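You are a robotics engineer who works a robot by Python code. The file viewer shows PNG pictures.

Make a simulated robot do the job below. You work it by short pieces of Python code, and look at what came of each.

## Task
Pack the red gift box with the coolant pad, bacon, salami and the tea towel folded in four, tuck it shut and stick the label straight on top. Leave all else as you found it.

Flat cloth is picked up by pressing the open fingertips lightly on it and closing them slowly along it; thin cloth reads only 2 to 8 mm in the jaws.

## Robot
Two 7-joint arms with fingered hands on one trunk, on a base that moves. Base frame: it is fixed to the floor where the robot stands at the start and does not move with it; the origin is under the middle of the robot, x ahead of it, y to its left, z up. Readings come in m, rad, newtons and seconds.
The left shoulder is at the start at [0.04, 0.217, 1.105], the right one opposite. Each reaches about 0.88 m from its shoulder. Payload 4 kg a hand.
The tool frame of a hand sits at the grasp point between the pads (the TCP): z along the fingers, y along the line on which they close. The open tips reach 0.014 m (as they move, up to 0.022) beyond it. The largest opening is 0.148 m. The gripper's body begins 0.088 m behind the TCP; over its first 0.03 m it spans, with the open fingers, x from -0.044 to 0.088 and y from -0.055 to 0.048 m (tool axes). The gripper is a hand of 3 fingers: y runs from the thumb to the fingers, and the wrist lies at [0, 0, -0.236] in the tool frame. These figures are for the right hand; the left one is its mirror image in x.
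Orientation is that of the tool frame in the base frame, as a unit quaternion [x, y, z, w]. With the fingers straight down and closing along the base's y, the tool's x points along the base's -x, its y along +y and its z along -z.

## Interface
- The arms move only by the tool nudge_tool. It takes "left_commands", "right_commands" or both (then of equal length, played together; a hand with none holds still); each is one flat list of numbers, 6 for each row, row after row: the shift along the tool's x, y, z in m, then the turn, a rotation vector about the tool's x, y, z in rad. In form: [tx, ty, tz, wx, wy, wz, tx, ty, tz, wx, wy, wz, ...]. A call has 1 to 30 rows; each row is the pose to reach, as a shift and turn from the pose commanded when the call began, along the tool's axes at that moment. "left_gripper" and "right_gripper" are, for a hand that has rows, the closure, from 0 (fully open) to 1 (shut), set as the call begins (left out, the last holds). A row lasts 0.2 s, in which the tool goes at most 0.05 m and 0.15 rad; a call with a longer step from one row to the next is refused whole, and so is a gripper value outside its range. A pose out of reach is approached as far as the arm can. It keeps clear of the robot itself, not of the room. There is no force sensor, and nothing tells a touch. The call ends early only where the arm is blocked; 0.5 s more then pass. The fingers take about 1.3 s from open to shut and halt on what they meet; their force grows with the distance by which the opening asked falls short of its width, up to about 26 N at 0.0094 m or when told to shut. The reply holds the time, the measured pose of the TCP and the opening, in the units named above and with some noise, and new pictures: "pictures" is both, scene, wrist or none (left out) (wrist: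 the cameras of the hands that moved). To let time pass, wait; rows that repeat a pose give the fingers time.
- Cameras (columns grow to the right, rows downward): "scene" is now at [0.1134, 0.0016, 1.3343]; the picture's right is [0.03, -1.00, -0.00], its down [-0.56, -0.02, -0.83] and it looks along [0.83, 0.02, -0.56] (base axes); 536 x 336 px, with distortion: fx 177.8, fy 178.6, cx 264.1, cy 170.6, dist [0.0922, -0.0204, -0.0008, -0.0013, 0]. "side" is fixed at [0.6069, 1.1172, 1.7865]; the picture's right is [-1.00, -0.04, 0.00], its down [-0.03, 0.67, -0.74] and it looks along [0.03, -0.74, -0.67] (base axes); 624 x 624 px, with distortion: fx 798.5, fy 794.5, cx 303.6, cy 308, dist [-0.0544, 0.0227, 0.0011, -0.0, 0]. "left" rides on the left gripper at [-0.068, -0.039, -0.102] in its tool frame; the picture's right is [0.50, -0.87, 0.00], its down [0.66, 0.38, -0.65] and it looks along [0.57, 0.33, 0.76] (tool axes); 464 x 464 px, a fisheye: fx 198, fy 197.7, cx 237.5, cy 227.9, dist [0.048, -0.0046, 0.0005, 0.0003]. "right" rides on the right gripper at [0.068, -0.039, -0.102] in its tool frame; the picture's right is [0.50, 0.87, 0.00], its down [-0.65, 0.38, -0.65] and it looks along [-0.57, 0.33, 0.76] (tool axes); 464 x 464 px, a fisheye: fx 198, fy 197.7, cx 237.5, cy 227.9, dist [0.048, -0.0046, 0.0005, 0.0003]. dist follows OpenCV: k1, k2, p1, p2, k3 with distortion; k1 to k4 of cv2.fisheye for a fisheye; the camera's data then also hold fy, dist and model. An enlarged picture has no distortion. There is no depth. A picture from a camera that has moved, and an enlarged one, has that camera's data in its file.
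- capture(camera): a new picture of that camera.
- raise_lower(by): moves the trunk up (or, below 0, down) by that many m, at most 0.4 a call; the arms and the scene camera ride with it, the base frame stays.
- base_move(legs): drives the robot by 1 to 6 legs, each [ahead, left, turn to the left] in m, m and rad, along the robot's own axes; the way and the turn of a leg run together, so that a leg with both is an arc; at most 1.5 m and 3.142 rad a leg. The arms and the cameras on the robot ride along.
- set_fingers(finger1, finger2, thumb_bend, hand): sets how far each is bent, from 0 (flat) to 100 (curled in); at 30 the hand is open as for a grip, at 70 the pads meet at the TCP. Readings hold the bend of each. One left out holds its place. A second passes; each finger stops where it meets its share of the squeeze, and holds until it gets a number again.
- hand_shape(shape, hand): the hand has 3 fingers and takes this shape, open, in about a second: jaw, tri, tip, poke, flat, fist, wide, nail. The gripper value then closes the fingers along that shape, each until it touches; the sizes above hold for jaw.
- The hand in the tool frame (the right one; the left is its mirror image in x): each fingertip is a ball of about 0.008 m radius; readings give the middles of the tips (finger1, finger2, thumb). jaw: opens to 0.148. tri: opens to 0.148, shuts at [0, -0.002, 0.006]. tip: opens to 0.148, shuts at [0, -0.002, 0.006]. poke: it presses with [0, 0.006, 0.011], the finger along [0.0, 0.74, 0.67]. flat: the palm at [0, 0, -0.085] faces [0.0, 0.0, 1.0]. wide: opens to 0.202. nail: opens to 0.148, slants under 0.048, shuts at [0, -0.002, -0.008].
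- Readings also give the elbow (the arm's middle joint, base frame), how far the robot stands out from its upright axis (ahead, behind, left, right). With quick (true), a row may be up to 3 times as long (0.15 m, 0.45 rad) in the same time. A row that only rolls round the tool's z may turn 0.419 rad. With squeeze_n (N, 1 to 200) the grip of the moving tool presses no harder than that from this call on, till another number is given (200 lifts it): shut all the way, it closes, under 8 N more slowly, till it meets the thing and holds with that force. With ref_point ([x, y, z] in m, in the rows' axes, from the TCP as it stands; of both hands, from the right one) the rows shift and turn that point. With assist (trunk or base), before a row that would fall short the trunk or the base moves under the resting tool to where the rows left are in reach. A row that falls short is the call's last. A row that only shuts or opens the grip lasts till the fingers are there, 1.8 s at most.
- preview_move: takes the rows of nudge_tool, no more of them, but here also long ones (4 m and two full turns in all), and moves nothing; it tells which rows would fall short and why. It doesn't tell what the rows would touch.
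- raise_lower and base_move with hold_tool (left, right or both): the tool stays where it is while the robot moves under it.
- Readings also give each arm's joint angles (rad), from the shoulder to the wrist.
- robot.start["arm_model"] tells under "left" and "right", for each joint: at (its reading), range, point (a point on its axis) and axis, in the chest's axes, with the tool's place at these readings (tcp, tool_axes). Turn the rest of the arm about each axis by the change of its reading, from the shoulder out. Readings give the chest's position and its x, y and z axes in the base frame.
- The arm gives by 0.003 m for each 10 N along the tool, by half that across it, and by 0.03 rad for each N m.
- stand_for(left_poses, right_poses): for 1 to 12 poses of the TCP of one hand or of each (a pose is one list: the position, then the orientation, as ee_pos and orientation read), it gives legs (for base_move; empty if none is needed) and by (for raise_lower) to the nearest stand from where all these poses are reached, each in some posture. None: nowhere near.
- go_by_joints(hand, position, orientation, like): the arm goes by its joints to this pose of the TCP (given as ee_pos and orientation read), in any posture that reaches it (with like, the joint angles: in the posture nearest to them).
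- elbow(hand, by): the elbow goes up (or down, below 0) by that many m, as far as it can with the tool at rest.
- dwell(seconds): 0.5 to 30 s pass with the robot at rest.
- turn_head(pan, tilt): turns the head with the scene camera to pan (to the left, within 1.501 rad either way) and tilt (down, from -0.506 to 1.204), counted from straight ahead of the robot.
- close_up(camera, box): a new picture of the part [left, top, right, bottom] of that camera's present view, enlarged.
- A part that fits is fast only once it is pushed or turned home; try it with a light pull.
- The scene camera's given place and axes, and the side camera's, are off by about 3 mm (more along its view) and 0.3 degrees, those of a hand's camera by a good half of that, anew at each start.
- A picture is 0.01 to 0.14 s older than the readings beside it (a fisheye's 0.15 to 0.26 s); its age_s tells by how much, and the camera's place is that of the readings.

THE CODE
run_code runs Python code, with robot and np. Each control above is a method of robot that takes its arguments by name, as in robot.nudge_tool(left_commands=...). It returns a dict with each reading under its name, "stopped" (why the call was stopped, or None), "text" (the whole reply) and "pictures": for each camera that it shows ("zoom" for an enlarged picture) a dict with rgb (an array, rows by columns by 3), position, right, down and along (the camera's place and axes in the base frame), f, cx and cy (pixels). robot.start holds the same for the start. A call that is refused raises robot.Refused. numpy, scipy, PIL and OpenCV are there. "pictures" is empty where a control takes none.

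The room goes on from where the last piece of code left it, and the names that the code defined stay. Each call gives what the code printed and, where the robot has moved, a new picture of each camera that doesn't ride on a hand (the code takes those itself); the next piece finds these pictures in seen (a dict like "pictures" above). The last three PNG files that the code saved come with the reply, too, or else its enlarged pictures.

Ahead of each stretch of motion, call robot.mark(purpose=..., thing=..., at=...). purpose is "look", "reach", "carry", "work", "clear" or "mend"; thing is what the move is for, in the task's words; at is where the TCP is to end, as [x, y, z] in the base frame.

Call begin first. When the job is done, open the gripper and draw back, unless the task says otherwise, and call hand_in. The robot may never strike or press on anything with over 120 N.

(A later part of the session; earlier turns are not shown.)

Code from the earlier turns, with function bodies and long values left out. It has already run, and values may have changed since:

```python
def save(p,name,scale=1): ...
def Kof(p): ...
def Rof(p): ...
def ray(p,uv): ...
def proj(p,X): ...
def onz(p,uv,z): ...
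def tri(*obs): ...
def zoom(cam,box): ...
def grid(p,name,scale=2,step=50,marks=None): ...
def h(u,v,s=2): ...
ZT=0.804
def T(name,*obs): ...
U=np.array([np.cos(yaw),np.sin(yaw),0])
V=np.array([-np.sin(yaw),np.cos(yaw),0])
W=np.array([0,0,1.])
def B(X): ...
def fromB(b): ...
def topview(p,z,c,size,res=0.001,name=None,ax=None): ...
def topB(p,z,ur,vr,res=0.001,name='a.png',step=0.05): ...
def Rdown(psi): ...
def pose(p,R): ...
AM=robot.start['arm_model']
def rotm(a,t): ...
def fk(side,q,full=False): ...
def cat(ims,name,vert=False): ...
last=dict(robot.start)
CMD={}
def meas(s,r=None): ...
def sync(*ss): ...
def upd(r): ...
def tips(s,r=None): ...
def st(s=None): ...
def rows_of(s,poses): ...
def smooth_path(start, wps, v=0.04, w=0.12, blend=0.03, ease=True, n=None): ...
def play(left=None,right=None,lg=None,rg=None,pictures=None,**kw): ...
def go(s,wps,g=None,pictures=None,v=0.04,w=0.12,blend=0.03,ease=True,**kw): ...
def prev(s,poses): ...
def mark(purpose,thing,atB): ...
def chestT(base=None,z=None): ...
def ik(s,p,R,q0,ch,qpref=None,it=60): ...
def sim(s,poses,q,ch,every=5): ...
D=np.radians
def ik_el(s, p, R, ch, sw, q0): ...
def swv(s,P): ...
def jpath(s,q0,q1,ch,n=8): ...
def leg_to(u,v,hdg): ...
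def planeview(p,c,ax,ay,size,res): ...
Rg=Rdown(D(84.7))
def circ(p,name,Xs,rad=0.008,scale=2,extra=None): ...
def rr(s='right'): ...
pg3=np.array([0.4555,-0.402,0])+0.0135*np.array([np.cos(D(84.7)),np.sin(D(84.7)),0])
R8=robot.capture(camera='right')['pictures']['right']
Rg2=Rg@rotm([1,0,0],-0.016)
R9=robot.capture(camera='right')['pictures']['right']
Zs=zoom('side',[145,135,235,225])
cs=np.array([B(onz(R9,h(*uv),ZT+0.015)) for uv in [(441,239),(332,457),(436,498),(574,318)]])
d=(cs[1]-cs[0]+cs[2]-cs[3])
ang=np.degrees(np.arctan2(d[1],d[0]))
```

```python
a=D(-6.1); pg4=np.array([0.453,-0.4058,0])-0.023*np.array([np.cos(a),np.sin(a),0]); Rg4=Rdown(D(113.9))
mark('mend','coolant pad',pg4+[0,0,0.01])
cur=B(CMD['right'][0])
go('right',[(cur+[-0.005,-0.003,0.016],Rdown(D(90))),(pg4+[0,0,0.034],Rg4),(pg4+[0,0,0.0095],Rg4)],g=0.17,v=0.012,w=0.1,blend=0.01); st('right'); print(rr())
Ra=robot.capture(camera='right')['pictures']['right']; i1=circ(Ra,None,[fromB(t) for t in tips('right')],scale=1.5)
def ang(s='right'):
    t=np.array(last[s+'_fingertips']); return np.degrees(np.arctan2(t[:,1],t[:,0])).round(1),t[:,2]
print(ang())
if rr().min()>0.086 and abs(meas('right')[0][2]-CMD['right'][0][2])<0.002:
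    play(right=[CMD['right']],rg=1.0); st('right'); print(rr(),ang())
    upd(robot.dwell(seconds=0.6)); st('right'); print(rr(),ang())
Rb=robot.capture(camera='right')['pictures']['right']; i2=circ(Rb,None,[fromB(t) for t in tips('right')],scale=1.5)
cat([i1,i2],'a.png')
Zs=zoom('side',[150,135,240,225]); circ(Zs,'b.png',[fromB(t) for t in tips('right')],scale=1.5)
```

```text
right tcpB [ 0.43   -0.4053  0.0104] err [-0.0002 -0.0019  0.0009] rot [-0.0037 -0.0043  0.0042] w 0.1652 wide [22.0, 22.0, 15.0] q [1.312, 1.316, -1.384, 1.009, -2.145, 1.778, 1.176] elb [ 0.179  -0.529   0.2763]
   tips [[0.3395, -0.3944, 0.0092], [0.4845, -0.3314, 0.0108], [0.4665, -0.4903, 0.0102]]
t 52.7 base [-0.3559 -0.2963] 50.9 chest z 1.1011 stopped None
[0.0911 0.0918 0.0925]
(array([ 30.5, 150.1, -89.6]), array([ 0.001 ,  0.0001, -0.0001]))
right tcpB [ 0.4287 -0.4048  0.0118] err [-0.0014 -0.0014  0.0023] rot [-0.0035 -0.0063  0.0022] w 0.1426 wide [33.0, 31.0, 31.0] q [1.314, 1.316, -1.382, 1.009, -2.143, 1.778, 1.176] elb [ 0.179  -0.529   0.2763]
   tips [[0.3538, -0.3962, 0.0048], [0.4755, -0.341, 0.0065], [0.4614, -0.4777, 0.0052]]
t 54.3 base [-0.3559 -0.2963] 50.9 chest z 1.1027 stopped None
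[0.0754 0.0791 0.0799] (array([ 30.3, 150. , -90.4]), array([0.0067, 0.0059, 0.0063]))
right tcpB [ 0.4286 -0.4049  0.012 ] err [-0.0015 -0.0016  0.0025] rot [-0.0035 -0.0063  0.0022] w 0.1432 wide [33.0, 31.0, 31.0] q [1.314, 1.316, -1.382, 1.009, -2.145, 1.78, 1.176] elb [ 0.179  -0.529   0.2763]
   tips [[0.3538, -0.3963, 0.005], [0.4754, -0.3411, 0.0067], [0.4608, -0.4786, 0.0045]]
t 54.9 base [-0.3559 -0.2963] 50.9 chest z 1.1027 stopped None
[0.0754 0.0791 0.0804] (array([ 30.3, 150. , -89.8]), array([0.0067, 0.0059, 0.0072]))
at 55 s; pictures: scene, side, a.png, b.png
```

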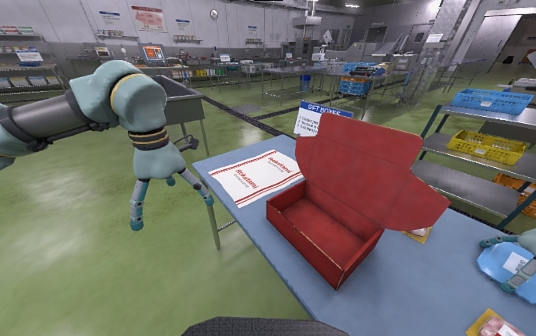

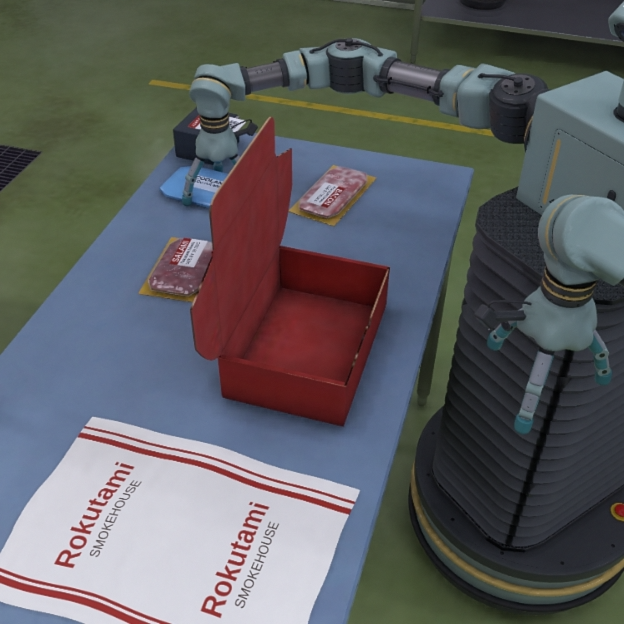

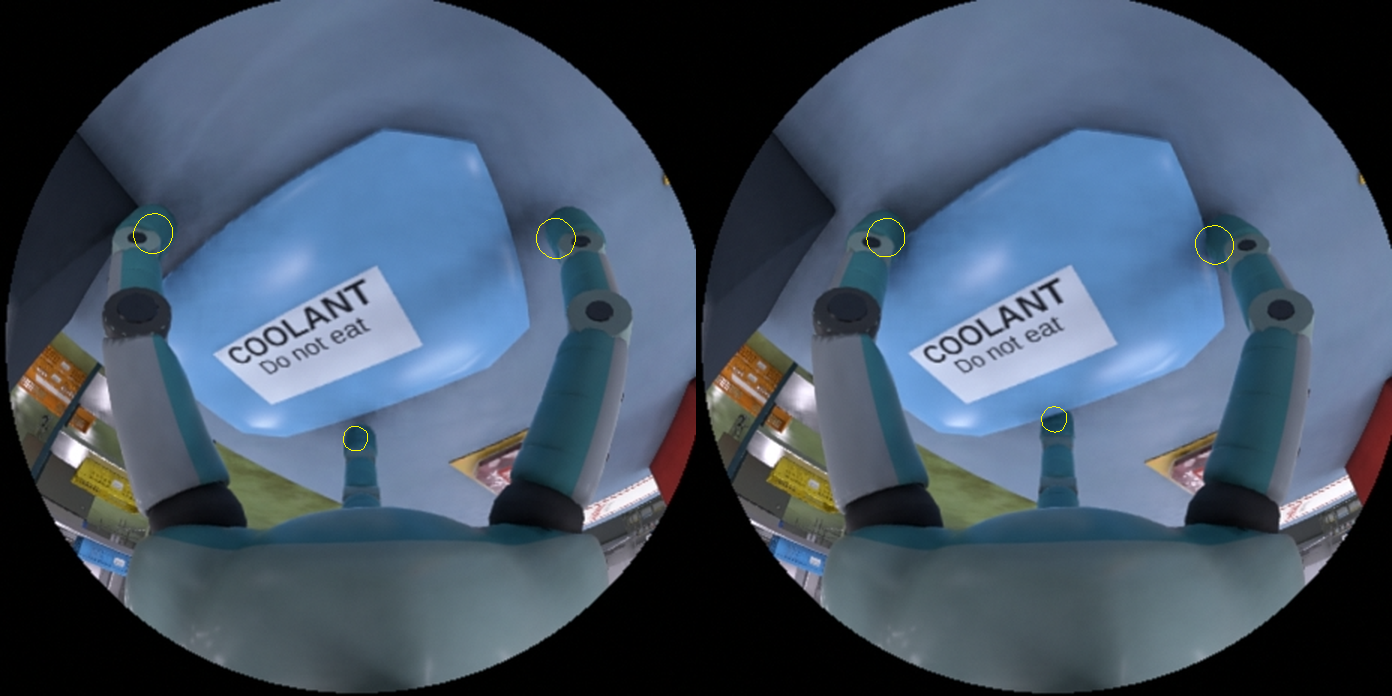

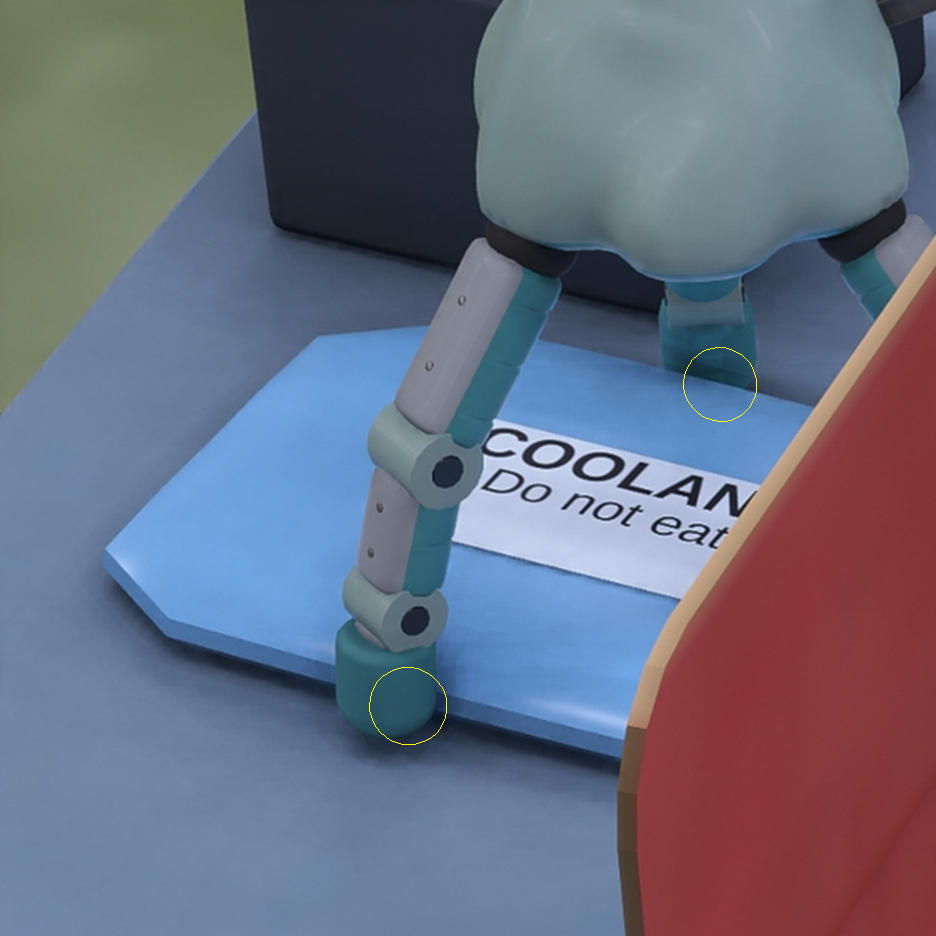

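```python
mark('carry','coolant pad',[0.1,-0.02,0.016])
play(right=[(fromB(pg4+[0,0,0.006]),Rg4)]*2); st('right'); print(rr(),ang())
r=go('right',[(pg4+[0,0,0.03],Rg4)],v=0.008); st('right'); print(rr(),ang())
R9=robot.capture(camera='right')['pictures']['right']; circ(R9,'a.png',[fromB(t) for t in tips('right')],scale=2)
Zs=zoom('side',[150,135,240,225]); circ(Zs,'b.png',[fromB(t) for t in tips('right')],scale=1.5)
```

```text
right tcpB [ 0.4303 -0.4038  0.0115] err [ 0.0002 -0.0005  0.0055] rot [-0.0015 -0.0061  0.0042] w 0.1432 wide [33.0, 31.0, 31.0] q [1.311, 1.311, -1.382, 1.0, -2.142, 1.775, 1.176] elb [ 0.1763 -0.5295  0.2703]
   tips [[0.3555, -0.3951, 0.0045], [0.4773, -0.3383, 0.0053], [0.4621, -0.4771, 0.0045]]
t 55.7 base [-0.3559 -0.2963] 50.9 chest z 1.1029 stopped None
[0.0754 0.0806 0.0799] (array([ 30.3, 149.3, -89.8]), array([0.0067, 0.0067, 0.0069]))
right tcpB [ 0.4296 -0.4039  0.0304] err [-0.0005 -0.0006  0.0004] rot [ 0.0002 -0.002   0.0042] w 0.1173 wide [39.0, 38.0, 38.0] q [1.37, 1.323, -1.388, 1.019, -2.19, 1.848, 1.152] elb [ 0.1755 -0.5353  0.2827]
   tips [[0.3655, -0.397, 0.0252], [0.4702, -0.3485, 0.0249], [0.4561, -0.4655, 0.0246]]
t 57.4 base [-0.3559 -0.2963] 50.9 chest z 1.1031 stopped None
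[0.0645 0.0687 0.067 ] (array([ 29.8, 149.9, -89.6]), array([0.0051, 0.0056, 0.0058]))
at 60 s; pictures: scene, side, a.png, b.png
```

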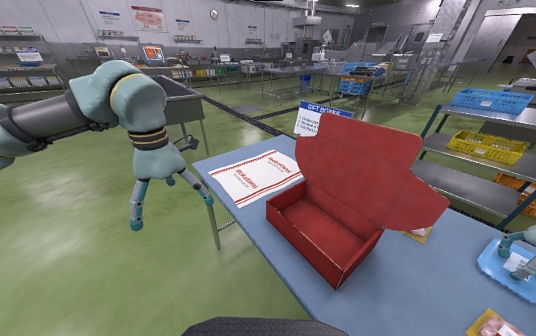

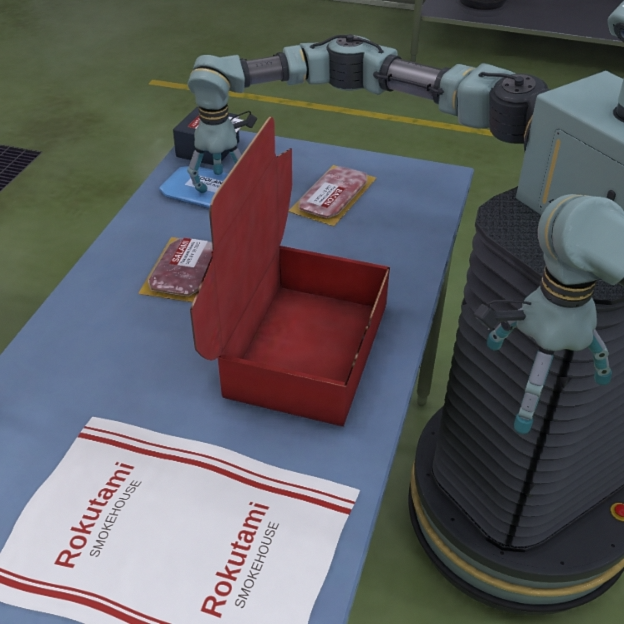

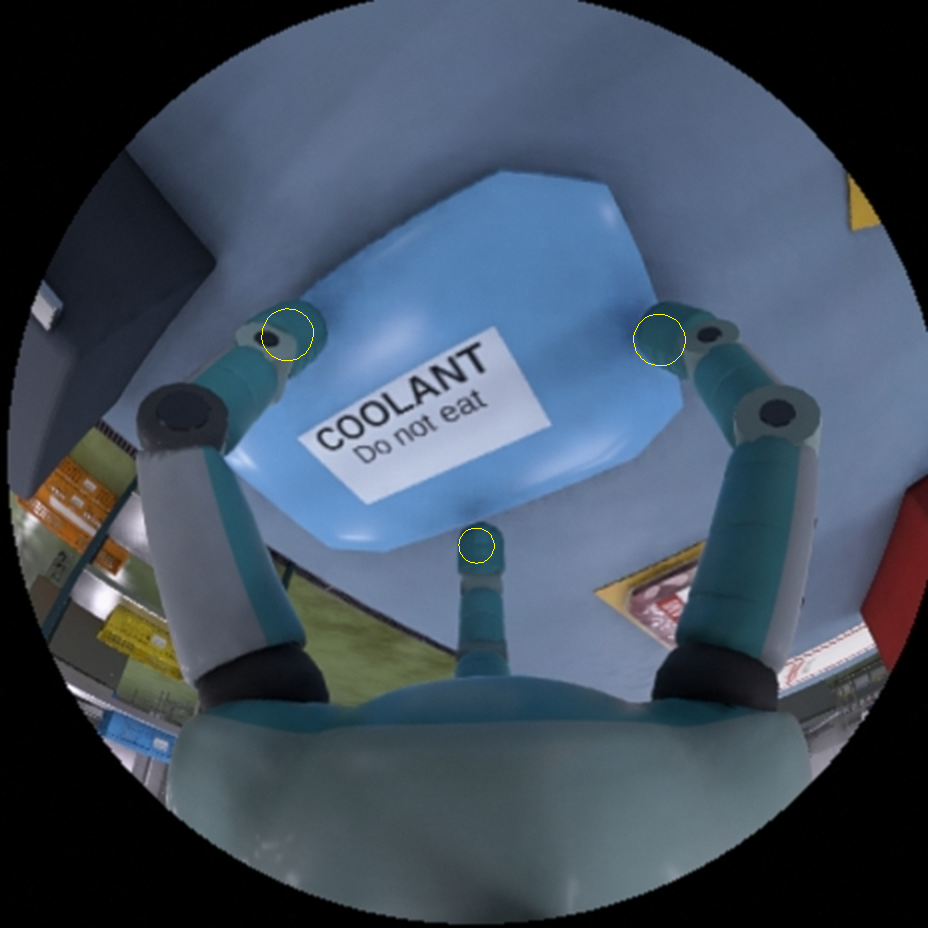

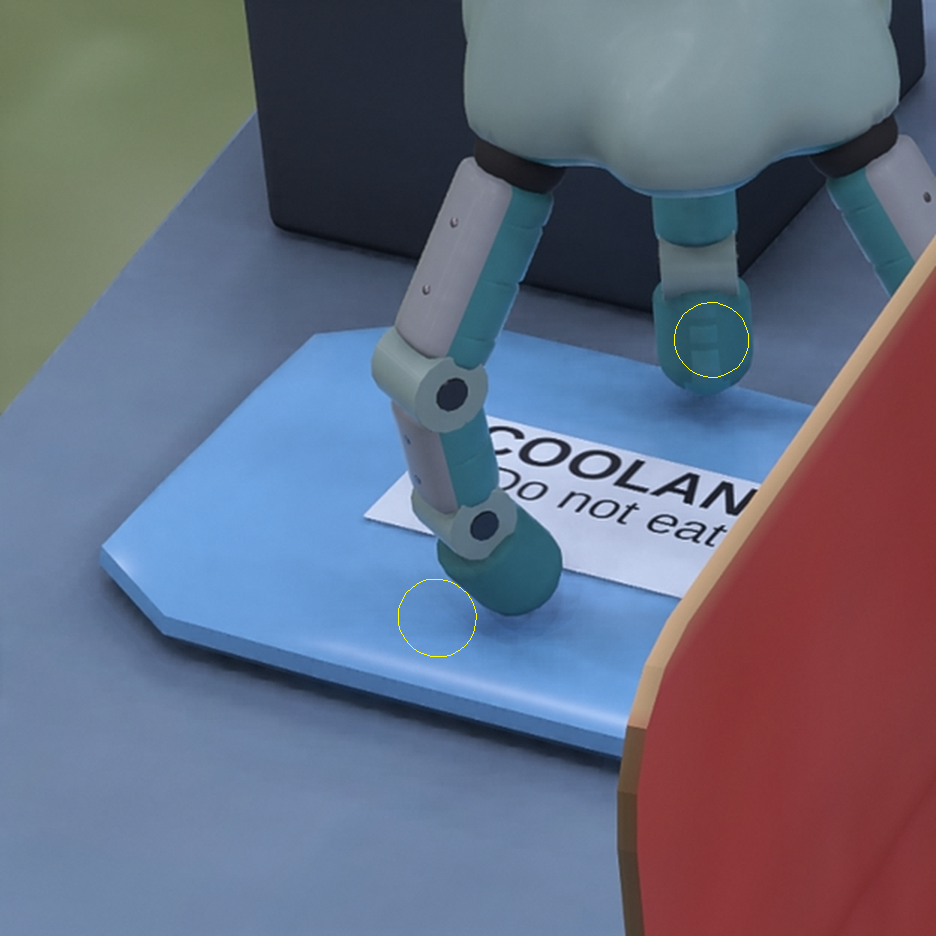

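```python
from scipy.optimize import minimize
def R2d(a): return np.array([[np.cos(a),-np.sin(a)],[np.sin(a),np.cos(a)]])
def octa(a,b,ca,cb): return np.array([(a,b-cb),(a-ca,b),(-a+ca,b),(-a,b-cb),(-a,-b+cb),(-a+ca,-b),(a-ca,-b),(a,-b+cb)])
def dense(P,n=8): return np.concatenate([np.linspace(P[i],P[(i+1)%len(P)],n,endpoint=False) for i in range(len(P))])
def sdist(pts,P):
    d=np.full(len(pts),1e9); ins=np.ones(len(pts),bool); sg=np.sign(np.cross(np.r_[P[1]-P[0],0],np.r_[P[2]-P[1],0])[2])
    for i in range(len(P)):
        a,b=P[i],P[(i+1)%len(P)]; t=np.clip((pts-a)@(b-a)/((b-a)@(b-a)),0,1); d=np.minimum(d,np.linalg.norm(pts-a-t[:,None]*(b-a),axis=1))
        ins&=sg*((b-a)[0]*(pts-a)[:,1]-(b-a)[1]*(pts-a)[:,0])>0
    return np.where(ins,-d,d)
baconC=np.array([(0.261,-0.381),(0.220,-0.584),(0.114,-0.562),(0.155,-0.360)])
salC=np.array([(0.4507,-0.0459),(0.462,-0.2235),(0.342,-0.2326),(0.331,-0.055)])
boxC=np.array([(0,0.148),(0.204,0.148),(0.204,-0.148),(0,-0.148)])
padO=dense(octa(0.094,0.061,0.025,0.017),4)
def clear(u,v,a):
    R=R2d(D(a)); c=np.array([u,v]); pts=c+padO@R.T; tcp=c+R@[0,-0.0145]
    f=tcp+np.array([[np.cos(x),np.sin(x)] for x in D(np.array([90,210,330])+a)])*0.085
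    cl=[min(sdist(pts,P).min(),sdist(f,P).min()-0.0105) for P in (baconC,salC,boxC)]
    return cl+[np.linalg.norm(tcp-[0.2,-0.2205])-0.052]
for u in np.arange(0.42,-0.03,-0.03):
    best=max(((min(clear(u,v,a)),v,a) for v in np.arange(-0.40,-0.24,0.004) for a in range(-40,21,5)))
    print(round(u,2),np.round(best,3),np.round(clear(u,best[1],best[2]),3))
def Rpitch(th,yawd=0):
    # hand pointing along +u (turned by yawd), th deg below level, thumb on top
    f=np.cos(D(yawd))*U+np.sin(D(yawd))*V
    z=np.cos(D(th))*f-np.sin(D(th))*W; y=-np.sin(D(th))*f-np.cos(D(th))*W
    return np.c_[np.cross(y,z),y,z]
for base in [(-0.42,-0.08,0),(-0.5,-0.1,0),(-0.58,-0.15,0)]:
  ch=chestT(base); print(base)
  for sw in [0,25]:
    q=np.array([1.6,1.5,-1.4,2.0,-2.2,2.0,0.3])
    for nm,p,R in [('lane',[0.1,-0.285,0.01],Rdown(D(140))),('edge',[-0.058,-0.42,0.01],Rdown(D(240))),('mid',[-0.16,-0.42,0.07],Rpitch(45)),('pre',[-0.17,-0.42,0.0],Rpitch(0)),('pinch',[-0.105,-0.42,0.0],Rpitch(0)),('up',[-0.05,-0.3,0.16],Rpitch(10)),('box',[0.11,0,0.065],Rpitch(48))]:
        q,e,P,a=ik_el('right',fromB(p),R,ch,sw,q); print('  ',sw,nm,q.round(2),round(e,4),P[3].round(2),round(a))
```

```text
0.42 [ 0.066 -0.4   -5.   ] [0.066 0.093 0.236 0.24 ]
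0.39 [ 0.04  -0.348 20.   ] [0.04  0.04  0.194 0.189]
0.36 [  0.024  -0.348 -40.   ] [0.027 0.024 0.154 0.153]
0.33 [  0.026  -0.328 -40.   ] [0.029 0.026 0.119 0.117]
0.3 [  0.018  -0.316 -40.   ] [0.018 0.019 0.09  0.088]
0.27 [  0.025  -0.296 -20.   ] [0.025 0.026 0.07  0.058]
0.24 [  0.024  -0.288 -15.   ] [0.024 0.024 0.063 0.037]
0.21 [ 0.022 -0.28  -5.   ] [0.025 0.036 0.052 0.022]
0.18 [ 0.023 -0.28  -5.   ] [0.023 0.066 0.051 0.025]
0.15 [ 0.028 -0.272 10.   ] [0.028 0.102 0.044 0.029]
0.12 [ 0.039 -0.268 10.   ] [0.039 0.131 0.04  0.047]
0.09 [ 0.043 -0.272 20.   ] [0.044 0.156 0.043 0.072]
0.06 [ 0.045 -0.276 20.   ] [0.045 0.186 0.047 0.1  ]
0.03 [  0.052  -0.28  -20.   ] [0.052 0.212 0.053 0.138]
0.0 [  0.073  -0.296 -25.   ] [0.074 0.246 0.073 0.172]
(-0.42, -0.08, 0)
   0 lane [ 1.46  0.67 -1.57  1.64 -2.23  1.82  1.1 ] 0.0 [-0.08 -0.5   0.27] 0
   0 edge [ 1.26  1.23 -1.4   2.2  -2.31  1.86 -0.67] 0.0 [-0.24 -0.63  0.26] 0
   0 mid [ 1.91  2.24 -2.14  2.51 -2.24  0.89  0.05] 0.0772 [-0.57 -0.6   0.22] 0
   0 pre [ 1.88  2.57 -2.57  2.41 -2.53 -0.17  0.24] 0.074 [-0.66 -0.51  0.18] 18
   0 pinch [ 2.12  2.57 -2.57  2.4  -1.96  0.11 -0.45] 0.0767 [-0.62 -0.51  0.12] -1
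   0 up [ 2.69  2.57 -2.57  2.51 -2.32  0.82 -0.29] 0.1173 [-0.49 -0.51  0.02] -40
   0 box [ 2.97  2.57 -2.57  2.51 -2.33  1.71 -0.35] 0.3908 [-0.41 -0.51  0.  ] -54
   25 lane [ 1.79  0.59 -2.11  1.64 -1.79  1.36  1.28] 0.0 [-0.07 -0.48  0.35] 25
   25 edge [ 2.09  1.11 -2.45  2.2  -1.99  1.31 -0.41] 0.0 [-0.22 -0.61  0.37] 25
   25 mid [ 1.38  2.08 -1.93  2.51 -2.48  0.49  0.58] 0.0772 [-0.54 -0.63  0.32] 23
   25 pre [ 1.88  2.57 -2.57  2.41 -2.53 -0.17  0.24] 0.074 [-0.66 -0.51  0.19] 18
   25 pinch [ 2.12  2.57 -2.57  2.4  -1.96  0.11 -0.45] 0.0768 [-0.62 -0.51  0.12] -1
   25 up [ 2.69  2.57 -2.57  2.51 -2.32  0.81 -0.29] 0.1173 [-0.49 -0.51  0.02] -40
   25 box [ 2.97  2.57 -2.57  2.51 -2.33  1.71 -0.35] 0.3908 [-0.41 -0.51  0.  ] -54
(-0.5, -0.1, 0)
   0 lane [ 1.47  0.46 -1.58  1.2  -2.2   1.81  0.87] 0.0 [-0.12 -0.45  0.27] 0
   0 edge [ 1.39  1.04 -1.51  1.93 -2.27  1.83 -0.74] 0.0 [-0.26 -0.62  0.26] 0
   0 mid [ 2.3   1.7  -2.57  2.51 -2.7   1.12  0.72] 0.063 [-0.47 -0.68  0.26] 5
   0 pre [ 2.17  2.57 -2.57  2.44 -2.24  0.21 -0.21] 0.0878 [-0.69 -0.53  0.11] -6
   0 pinch [ 2.41  2.57 -2.57  2.38 -2.23  0.44 -0.32] 0.1012 [-0.64 -0.53  0.06] -23
   0 up [ 2.97  2.57 -2.57  2.51 -2.44  1.2  -0.31] 0.1326 [-0.49 -0.53  0.  ] -54
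   0 box [ 2.97  2.57 -2.57  2.51 -2.32  1.65 -0.33] 0.4465 [-0.49 -0.53  0.  ] -54
   25 lane [ 1.7   0.41 -2.05  1.2  -1.7   1.45  0.99] 0.0 [-0.12 -0.44  0.33] 25
   25 edge [ 1.93  0.94 -2.27  1.93 -1.87  1.32 -0.52] 0.0 [-0.24 -0.6   0.36] 25
   25 mid [ 0.06  1.72 -0.52  2.51 -2.84  0.89  1.11] 0.063 [-0.44 -0.68  0.34] 23
   25 pre [-0.76  0.25  0.23  2.32 -2.86  0.02  0.05] 0.0008 [-0.68 -0.41  0.02] -27
   25 pinch [-0.54  0.25  0.2   2.25 -2.86  0.19 -0.05] 0.0009 [-0.62 -0.41 -0.02] -49
   25 up [-0.03 -0.4   0.43  2.51 -2.86  1.22 -1.08] 0.0497 [-0.45 -0.18 -0.04] -118
   25 box [ 0.33 -0.4   0.01  1.43 -2.86  0.74 -0.78] 0.1131 [-0.33 -0.17 -0.01] -116
(-0.58, -0.15, 0)
   0 lane [ 1.49 -0.04 -1.61  0.19 -2.1   1.78  0.38] 0.0033 [-0.18 -0.32  0.27] 0
   0 edge [ 1.44  0.79 -1.55  1.62 -2.23  1.82 -0.79] 0.0 [-0.27 -0.6   0.27] 0
   0 mid [ 1.75  1.2  -1.99  2.51 -2.86  1.44  1.1 ] 0.0258 [-0.39 -0.7   0.32] 12
   0 pre [ 2.45  2.57 -2.57  2.47 -2.35  0.59 -0.24] 0.1311 [-0.71 -0.58  0.05] -26
   0 pinch [ 2.64  2.57 -2.57  2.38 -2.28  0.76 -0.39] 0.1552 [-0.66 -0.58  0.03] -37
   0 up [ 2.97  2.57 -2.57  2.51 -2.4   1.18 -0.33] 0.2033 [-0.57 -0.58  0.  ] -54
   0 box [ 2.97  2.57 -2.57  2.51 -2.3   1.59 -0.32] 0.5299 [-0.57 -0.58  0.  ] -54
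   25 lane [ 1.52 -0.05 -2.08  0.19 -1.61  1.71  0.4 ] 0.0033 [-0.18 -0.32  0.27] 25
   25 edge [ 1.8   0.71 -2.14  1.62 -1.78  1.36 -0.62] 0.0 [-0.26 -0.59  0.35] 25
   25 mid [ 1.79  1.19 -2.04  2.51 -2.86  1.42  1.12] 0.0258 [-0.38 -0.69  0.32] 13
   25 pre [ 2.45  2.57 -2.57  2.47 -2.35  0.59 -0.24] 0.1312 [-0.71 -0.58  0.05] -26
   25 pinch [ 2.64  2.57 -2.57  2.38 -2.28  0.76 -0.39] 0.1552 [-0.66 -0.58  0.03] -37
   25 up [ 2.97  2.57 -2.57  2.51 -2.4   1.18 -0.33] 0.2033 [-0.57 -0.58  0.  ] -54
   25 box [ 2.97  2.57 -2.57  2.51 -2.3   1.59 -0.32] 0.5299 [-0.57 -0.58  0.  ] -54
at 60 s; pictures: none, as the robot has not moved
```

```python
rng=np.random.default_rng(0)
def margin(s,q):
    lo,hi=np.array(AM[s]['range']).T; return float(np.min(np.minimum(q-lo,hi-q)))
def bodyclear(s,q):
    t,Rc,P,A=fk(s,q,True)
    pts=np.concatenate([np.linspace(P[3],P[5],6),np.linspace(P[5],t,6)])
    # column+shelf: box x -0.2..0.23, |y|<0.175, z<-0.13 ; chest: x -0.12..0.1, |y|<0.15, z<0.08
    def bd(lo,hi): return np.linalg.norm(np.maximum(np.maximum(lo-pts,pts-hi),0),axis=1).min()
    return min(bd(np.array([-0.2,-0.175,-2]),np.array([0.23,0.175,-0.13])),bd(np.array([-0.12,-0.15,-2]),np.array([0.1,0.15,0.08])))-0.055
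def sols(s,p,R,ch,n=30):
    lo,hi=np.array(AM[s]['range']).T; out=[]
    for _ in range(n):
        q,e,P=ik(s,p,R,lo+(hi-lo)*rng.uniform(0.1,0.9,7),ch,it=80)
        if e<1e-3 and bodyclear(s,q)>0.015: out.append(q)
    return out
def runpath(s,poses,q,ch):
    m=9;j=0;E=0;bc=9;qs=[]
    for p,R in poses:
        q2,e,P=ik(s,p,R,q,ch,it=25); j=max(j,np.abs(q2-q).max()); q=q2; m=min(m,margin(s,q));E=max(E,e);bc=min(bc,bodyclear(s,q));qs.append(q)
    return m,j,E,bc,qs
import time
t0=time.time()
for base,z,vp in [((-0.66,0.0,0),1.102,-0.30),((-0.6,-0.05,0),1.102,-0.40),((-0.45,-0.05,0),1.102,-0.42),((-0.45,-0.05,0),1.22,-0.42),((-0.72,-0.1,15),1.102,-0.30)]:
    ch=chestT(base,z); p0=(fromB([-0.165,vp,0.002]),Rpitch(0))
    pp=smooth_path(p0,[([-0.105,vp,0.002],Rpitch(0)),([-0.08,vp,0.05],Rpitch(0)),([-0.02,-0.2,0.17],Rpitch(10)),([0.06,0,0.17],Rpitch(30)),([0.11,0,0.065],Rpitch(48))],ease=False)
    res=[]
    for q in sols('right',*p0,ch,24):
        m,j,E,bc,qs=runpath('right',pp,q,ch)
        res.append((E<0.002,round(min(m,margin('right',q)),2),round(j,2),round(E,3),round(bc,3),q.round(2).tolist(),qs[-1].round(2).tolist(),round(np.degrees(swv('right',fk('right',q,True)[2])))))
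    res.sort(key=lambda r:(-r[0],-r[1]+r[2]))
    print(base,z,vp,len(res),round(time.time()-t0))
    for r in res[:4]: print('   ',r)
```

```text
Traceback (most recent call last):
  File "code32", line 31, in <module>
    res.sort(key=lambda r:(-r[0],-r[1]+r[2]))
    ~~~~~~~~^^^^^^^^^^^^^^^^^^^^^^^^^^^^^^^^^
  File "code32", line 31, in <lambda>
    res.sort(key=lambda r:(-r[0],-r[1]+r[2]))
                           ^^^^^
TypeError: The numpy boolean negative, the `-` operator, is not supported, use the `~` operator or the logical_not function instead.
at 60 s; pictures: none, as the robot has not moved
```

```python
def search(s,p0,wps,ch,n=24,show=4):
    pp=smooth_path(p0,wps,ease=False); res=[]
    for q in sols(s,*p0,ch,n):
        m,j,E,bc,qs=runpath(s,pp,q,ch)
        res.append((int(E<0.002),round(min(m,margin(s,q)),2),round(float(j),2),round(float(E),3),round(float(bc),3),q.round(2).tolist(),qs[-1].round(2).tolist(),round(np.degrees(swv(s,fk(s,q,True)[2])))))
    res.sort(key=lambda r:(-r[0],-r[1]+r[2]))
    for r in res[:show]: print('   ',r)
    return res
t0=time.time()
for base,z,vp in [((-0.66,0.0,0),1.102,-0.30),((-0.6,-0.05,0),1.102,-0.40),((-0.45,-0.05,0),1.102,-0.42),((-0.45,-0.05,0),1.22,-0.42),((-0.72,-0.1,15),1.102,-0.30)]:
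    ch=chestT(base,z); p0=(fromB([-0.165,vp,0.002]),Rpitch(0)); print(base,z,vp,round(time.time()-t0))
    search('right',p0,[([-0.105,vp,0.002],Rpitch(0)),([-0.08,vp,0.05],Rpitch(0)),([-0.02,-0.2,0.17],Rpitch(10)),([0.06,0,0.17],Rpitch(30)),([0.11,0,0.065],Rpitch(48))],ch)
```

```text
(-0.66, 0.0, 0) 1.102 -0.3 0
    (1, 0.38, 0.29, 0.0, 0.087, [0.68, 1.07, -1.62, 2.1, -0.56, -1.51, -0.67], [1.4, -0.02, -1.38, 0.79, 1.11, -1.29, -1.85], 18)
    (1, 0.38, 0.29, 0.0, 0.087, [0.73, 1.07, -1.69, 2.1, -0.53, -1.55, -0.63], [1.42, -0.02, -1.44, 0.79, 1.15, -1.27, -1.84], 20)
    (1, 0.3, 0.29, 0.0, 0.087, [-0.0, 0.89, -0.67, 2.1, -0.75, -0.97, -1.17], [1.23, -0.11, -0.86, 0.79, 0.74, -1.44, -2.02], -14)
    (1, 0.07, 0.29, 0.0, 0.073, [-0.23, 0.42, -0.07, 2.1, 2.55, 0.41, 0.75], [1.16, -0.19, -0.56, 0.79, 2.8, 1.48, 0.13], -53)
(-0.6, -0.05, 0) 1.102 -0.4 6
    (1, 0.2, 0.2, 0.0, 0.05, [0.92, 1.2, -2.09, 2.16, -0.59, -1.74, -0.37], [1.43, -0.01, -1.51, 1.09, 1.17, -1.48, -1.5], 45)
    (1, 0.2, 0.2, 0.0, 0.044, [-0.46, 0.66, -0.04, 2.16, 2.03, 0.44, 1.44], [1.05, -0.21, -0.67, 1.09, 2.64, 1.76, 0.15], -25)
    (1, 0.2, 0.2, 0.0, 0.05, [1.13, 1.14, -2.37, 2.16, -0.49, -1.89, -0.24], [1.52, -0.01, -1.71, 1.09, 1.27, -1.36, -1.45], 52)
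    (1, 0.2, 0.2, 0.0, 0.049, [-0.01, 1.18, -0.93, 2.16, -0.85, -1.24, -0.73], [1.12, -0.13, -0.87, 1.09, 0.76, -1.73, -1.78], 20)
(-0.45, -0.05, 0) 1.102 -0.42 9
    (0, 0.0, 0.25, 0.143, -0.047, [-0.31, 1.36, -1.17, 2.27, -1.02, -1.75, -0.36], [0.66, -0.29, -0.62, 1.78, 0.63, -2.41, -1.69], 79)
    (0, 0.0, 0.25, 0.135, -0.03, [0.2, 1.37, -1.75, 2.27, -0.91, -1.93, -0.27], [0.79, -0.14, -0.79, 1.78, 0.91, -2.49, -1.38], 87)
    (0, 0.0, 0.25, 0.141, -0.04, [-0.15, 1.37, -1.36, 2.27, -0.98, -1.81, -0.33], [0.7, -0.24, -0.67, 1.78, 0.72, -2.44, -1.6], 82)
    (0, 0.0, 0.25, 0.14, -0.039, [-0.13, 1.37, -1.38, 2.27, -0.98, -1.82, -0.33], [0.7, -0.24, -0.67, 1.78, 0.73, -2.44, -1.59], 82)
(-0.45, -0.05, 0) 1.22 -0.42 16
    (1, 0.02, 0.16, 0.0, -0.055, [-0.02, 1.12, -1.5, 1.84, -0.99, -1.84, -0.14], [0.66, -0.04, -0.95, 1.65, 0.59, -2.0, -1.53], 83)
    (1, 0.02, 0.17, 0.0, -0.055, [-0.1, 1.11, -1.39, 1.84, -1.04, -1.78, -0.17], [0.62, -0.07, -0.89, 1.65, 0.53, -1.99, -1.6], 80)
    (1, 0.02, 0.18, 0.0, -0.055, [-0.23, 1.1, -1.22, 1.84, -1.12, -1.68, -0.21], [0.57, -0.12, -0.81, 1.65, 0.45, -1.97, -1.71], 75)
    (1, 0.0, 0.18, 0.002, -0.055, [-0.77, 0.29, 0.22, 1.84, -0.05, 0.54, -3.0], [0.36, -0.4, -0.43, 1.65, 0.03, -1.75, -2.23], -2)
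(-0.72, -0.1, 15) 1.102 -0.3 19
    (0, 0.07, 0.6, 0.012, 0.073, [1.07, 0.94, -2.15, 2.12, 0.03, -2.23, -0.19], [1.48, -0.17, -1.75, 0.1, 1.53, -1.0, -2.15], 31)
    (0, 0.06, 0.6, 0.012, -0.013, [-0.22, 0.07, 0.15, 2.12, -0.25, -0.44, -2.59], [1.43, -0.2, -0.06, 0.1, -0.09, -1.05, -2.24], -80)
    (0, 0.06, 0.6, 0.012, 0.058, [-0.21, 0.47, -0.21, 2.12, -0.69, -0.82, -1.68], [1.44, -0.19, -0.49, 0.1, 0.32, -1.05, -2.2], -50)
    (0, 0.04, 0.59, 0.013, 0.073, [1.23, 0.86, -2.39, 2.12, 0.24, -2.41, 0.06], [1.49, -0.17, -2.0, 0.11, 1.78, -0.98, -2.15], 41)
at 60 s; pictures: none, as the robot has not moved
```

```python
cs=np.array([B(onz(R9,h(*uv),ZT+0.015)) for uv in [(495,326),(298,439),(367,504),(551,424)]]); d=(cs[1]-cs[0]+cs[2]-cs[3]); print(cs.mean(0),np.degrees(np.arctan2(d[1],d[0])))
def cage(u,v,a,z=0.0098):
    t=np.array([u,v])+R2d(D(a))@[0,-0.0145]; return (np.array([t[0],t[1],z]),Rdown(D(a+150)))
c0=(0.4535,-0.4058,-6.1)
mark('mend','coolant pad',cage(*c0)[0])
r=play(right=smooth_path(CMD['right'],[cage(*c0,z=0.036)],w=0.08,n=8),rg=0.08); print(r['right_width'],rr())
go('right',[cage(*c0)],v=0.012); r=play(right=[CMD['right']],rg=0.24); st('right'); print(rr())
lane=[(0.40,-0.368,-18),(0.36,-0.345,-30),(0.33,-0.328,-32),(0.30,-0.313,-28),(0.27,-0.297,-20),(0.24,-0.288,-14),(0.21,-0.281,-7),(0.18,-0.279,-2),(0.15,-0.273,8),(0.11,-0.27,14)]
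print([np.round(min(clear(*l)),3) for l in lane])
mark('carry','coolant pad',cage(-0.07,-0.32,90)[0])
r=go('right',[cage(*l) for l in lane[:3]],v=0.015,w=0.06,pictures='wrist'); st('right'); print(rr())
Ra=r['pictures']['right']; circ(Ra,'a.png',[fromB(t) for t in tips('right')],scale=2)
topB(Ra,0.007,(0.15,0.55),(-0.55,-0.15),0.0006,'b.png',0.02);
```

```text
[ 0.4537 -0.4076  0.015 ] -6.138247977142318
0.1849 [0.1    0.0993 0.1013]
right tcpB [ 0.4526 -0.422   0.0115] err [ 0.0007 -0.0018  0.0017] rot [0.0038 0.0013 0.005 ] w 0.148 wide [30.0, 29.0, 26.0] q [1.363, 1.255, -1.426, 0.801, -2.142, 1.791, 0.506] elb [ 0.1835 -0.5096  0.2759]
   tips [[0.3786, -0.4557, 0.0055], [0.4613, -0.338, 0.0062], [0.5203, -0.4729, 0.0059]]
t 65.2 base [-0.3559 -0.2963] 50.9 chest z 1.1031 stopped None
[0.0813 0.0845 0.0846]
[np.float64(0.036), np.float64(0.014), np.float64(0.021), np.float64(0.01), np.float64(0.024), np.float64(0.024), np.float64(0.023), np.float64(0.024), np.float64(0.027), np.float64(0.039)]
right tcpB [ 0.3215 -0.3406  0.0096] err [-0.0008 -0.0003 -0.0002] rot [ 0.0084 -0.0031 -0.0006] w 0.1504 wide [29.0, 28.0, 27.0] q [1.325, 1.433, -1.442, 1.623, -2.161, 1.752, 1.62] elb [ 0.1587 -0.573   0.2832]
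   tips [[0.2388, -0.3379, 0.0041], [0.3669, -0.2688, 0.0049], [0.3614, -0.4165, 0.0068]]
t 68.2 base [-0.3559 -0.2963] 50.9 chest z 1.0999 stopped None
[0.0827 0.0849 0.0857]
at 68 s; pictures: scene, side, a.png, b.png
```

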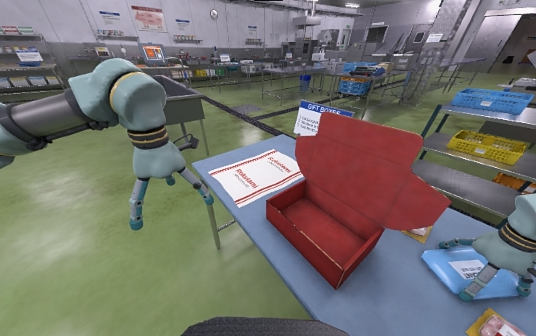

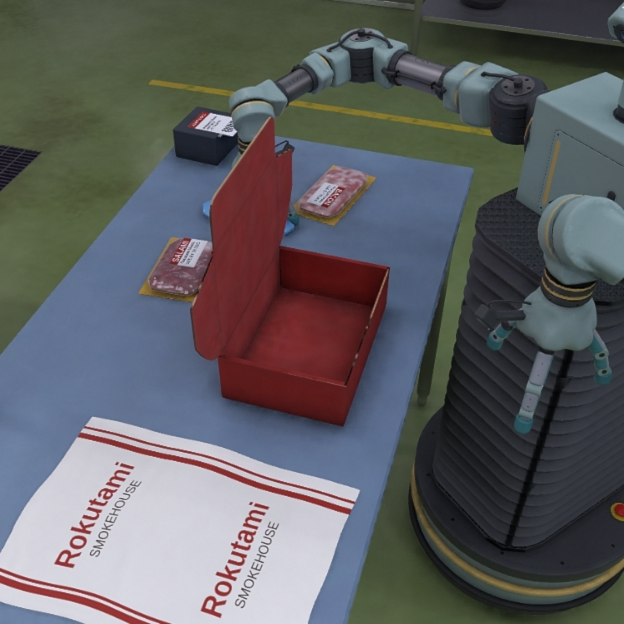

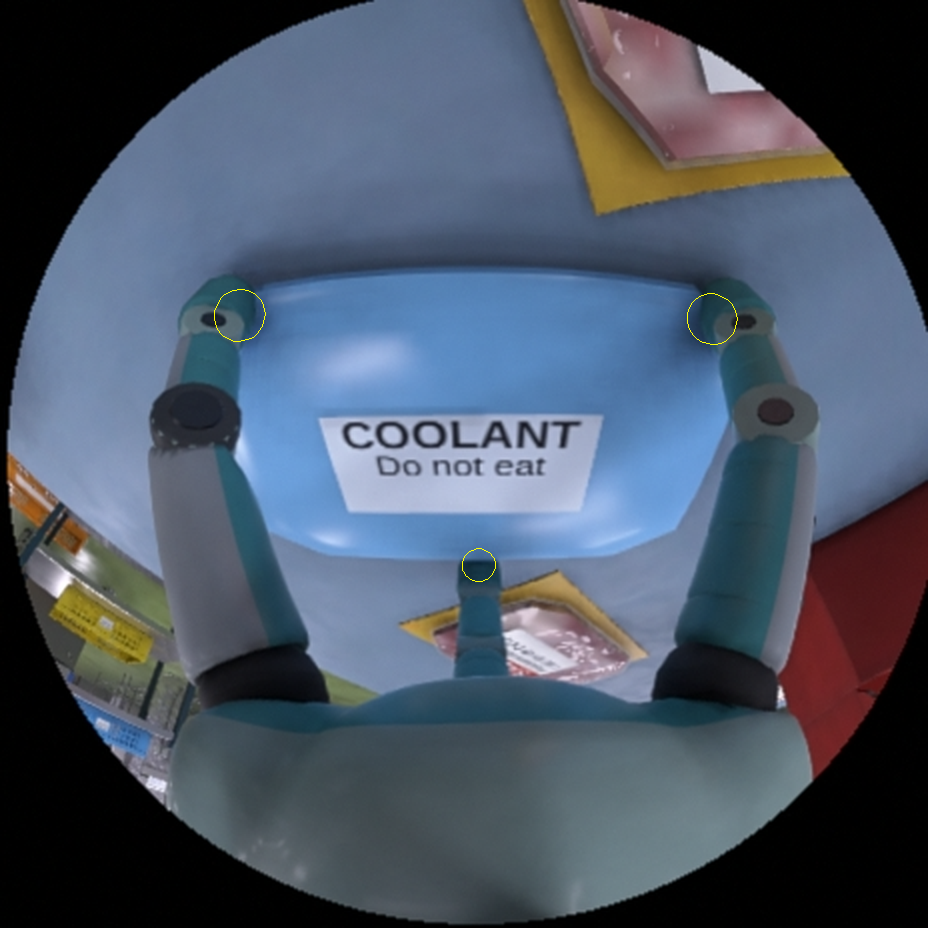

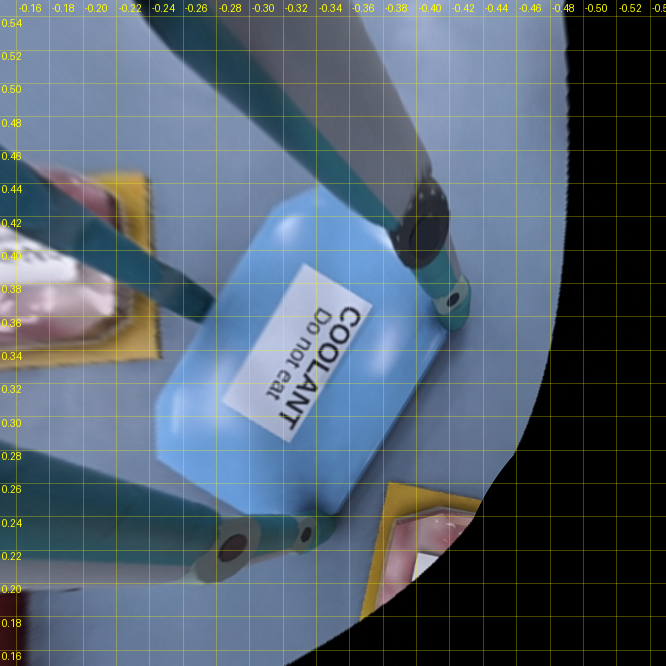

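```python
pp=smooth_path(CMD['right'],[cage(*l) for l in lane[3:]],v=0.018,w=0.07)
q=sim('right',pp,last['right_joint angles'],chestT(),4)
r=play(right=pp,pictures='wrist'); st('right'); print(rr())
Ra=r['pictures']['right']; circ(Ra,'a.png',[fromB(t) for t in tips('right')],scale=2)
```

```text
0 [ 0.317 -0.338  0.01 ] [ 1.32  1.42 -1.44  1.62 -2.15  1.75  1.62] err 0.000 elb [ 0.16 -0.57  0.28]
4 [ 0.263 -0.311  0.01 ] [ 1.32  1.43 -1.45  1.84 -2.18  1.75  1.63] err 0.000 elb [ 0.16 -0.57  0.28]
8 [ 0.2   -0.295  0.01 ] [ 1.31  1.43 -1.46  2.08 -2.22  1.76  1.62] err 0.000 elb [ 0.16 -0.57  0.28]
12 [ 0.147 -0.287  0.01 ] [ 1.31  1.41 -1.48  2.26 -2.26  1.77  1.57] err 0.000 elb [ 0.16 -0.56  0.28]
15 [ 0.114 -0.284  0.01 ] [ 1.31  1.39 -1.49  2.37 -2.29  1.79  1.59] err 0.000 elb [ 0.17 -0.56  0.27]
right tcpB [ 0.1135 -0.2824  0.0101] err [-0.      0.0017  0.0003] rot [ 0.0082 -0.0023  0.0035] w 0.1506 wide [29.0, 27.0, 26.0] q [1.283, 1.388, -1.47, 2.384, -2.311, 1.794, 1.611] elb [ 0.1673 -0.5575  0.2769]
   tips [[0.0539, -0.3397, 0.0047], [0.0945, -0.1994, 0.006], [0.1969, -0.3071, 0.0065]]
t 71.7 base [-0.3559 -0.2963] 50.9 chest z 1.103 stopped None
[0.0827 0.0851 0.087 ]
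at 72 s; pictures: scene, side, a.png
```

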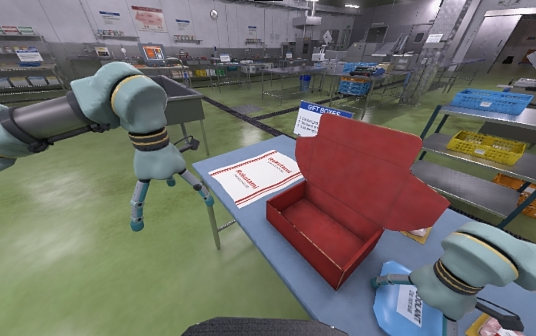

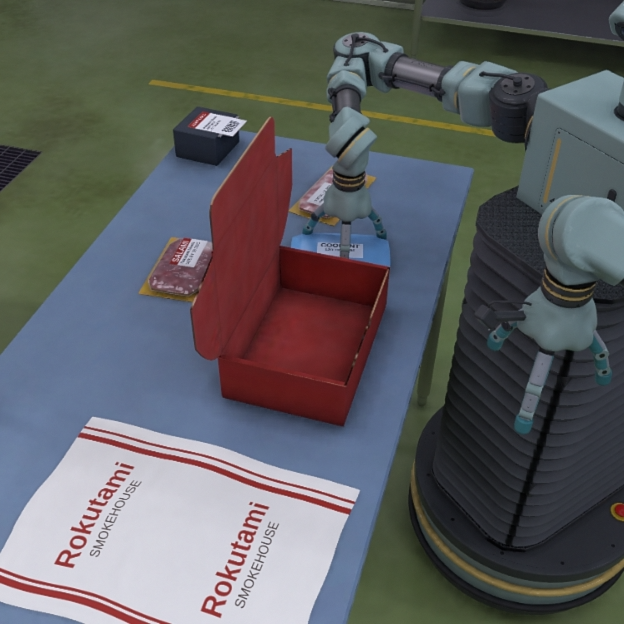

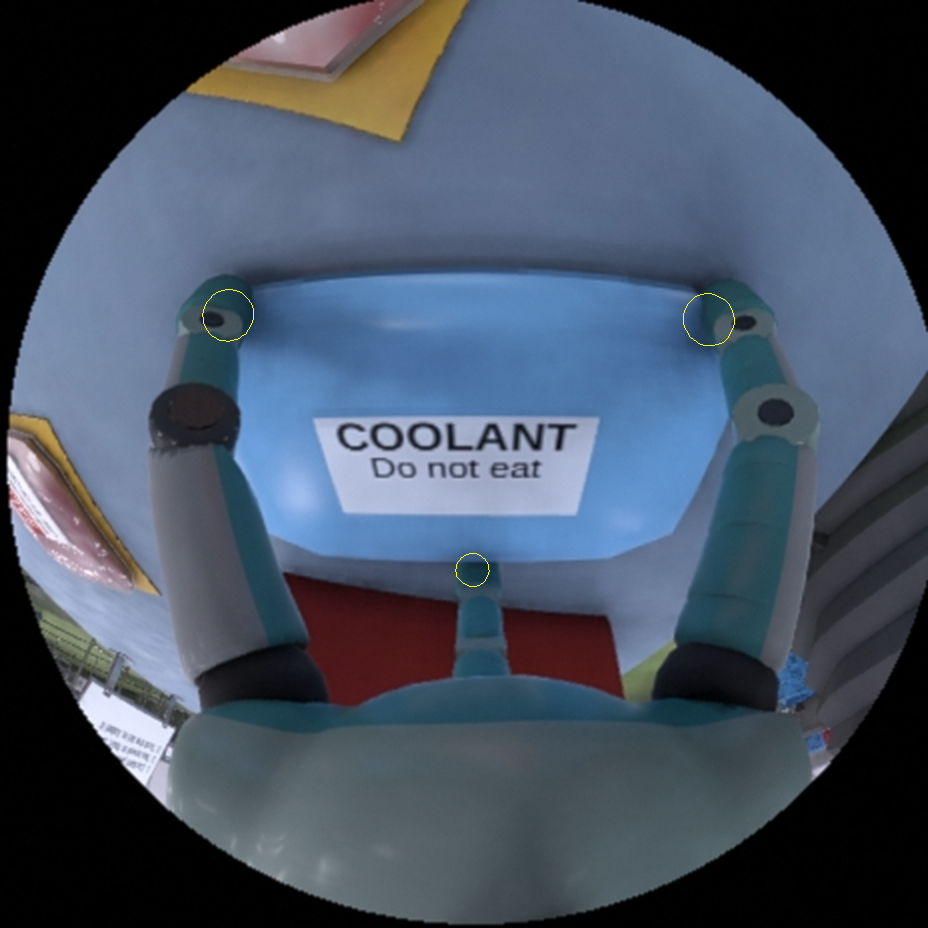

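```python
lg=leg_to(-0.485,-0.05,0); print(lg)
r=upd(robot.base_move(legs=[lg],hold_tool='right')); sync(); st(); print(rr())
Ra=robot.capture(camera='right')['pictures']['right']; circ(Ra,'a.png',[fromB(t) for t in tips('right')],scale=2)
S1=r['pictures']['scene']; topB(S1,0.0,(-0.2,0.3),(-0.7,0.3),0.001,'b.png',0.05);
```

```text
[-0.011217181049757696, 0.2872385472490558, -0.8877325035109631]
left tcpB [-0.0519  0.1724  0.2234] err [0. 0. 0.] rot [0. 0. 0.] w 0.148 jaw [30.0, 30.0, 30.0] q [1.881, 0.824, -1.445, 1.937, -2.077, 2.293, -1.239] elb [-0.1861  0.4081  0.385 ]
   tips [[0.0193, 0.2124, 0.2172], [-0.122, 0.2149, 0.2177], [-0.0526, 0.0902, 0.217]]
right tcpB [ 0.1123 -0.2875  0.0104] err [0. 0. 0.] rot [0. 0. 0.] w 0.1527 wide [29.0, 27.0, 25.0] q [1.504, 0.557, -1.616, 1.248, -2.152, 1.775, 0.421] elb [-0.1253 -0.4424  0.2748]
   tips [[0.0515, -0.3446, 0.0057], [0.0926, -0.2042, 0.0068], [0.1954, -0.3115, 0.0062]]
t 79.6 base [-0.4875 -0.0531] -0.5 chest z 1.1008 stopped None
[0.0834 0.0856 0.0865]
at 80 s; pictures: scene, side, a.png, b.png
```

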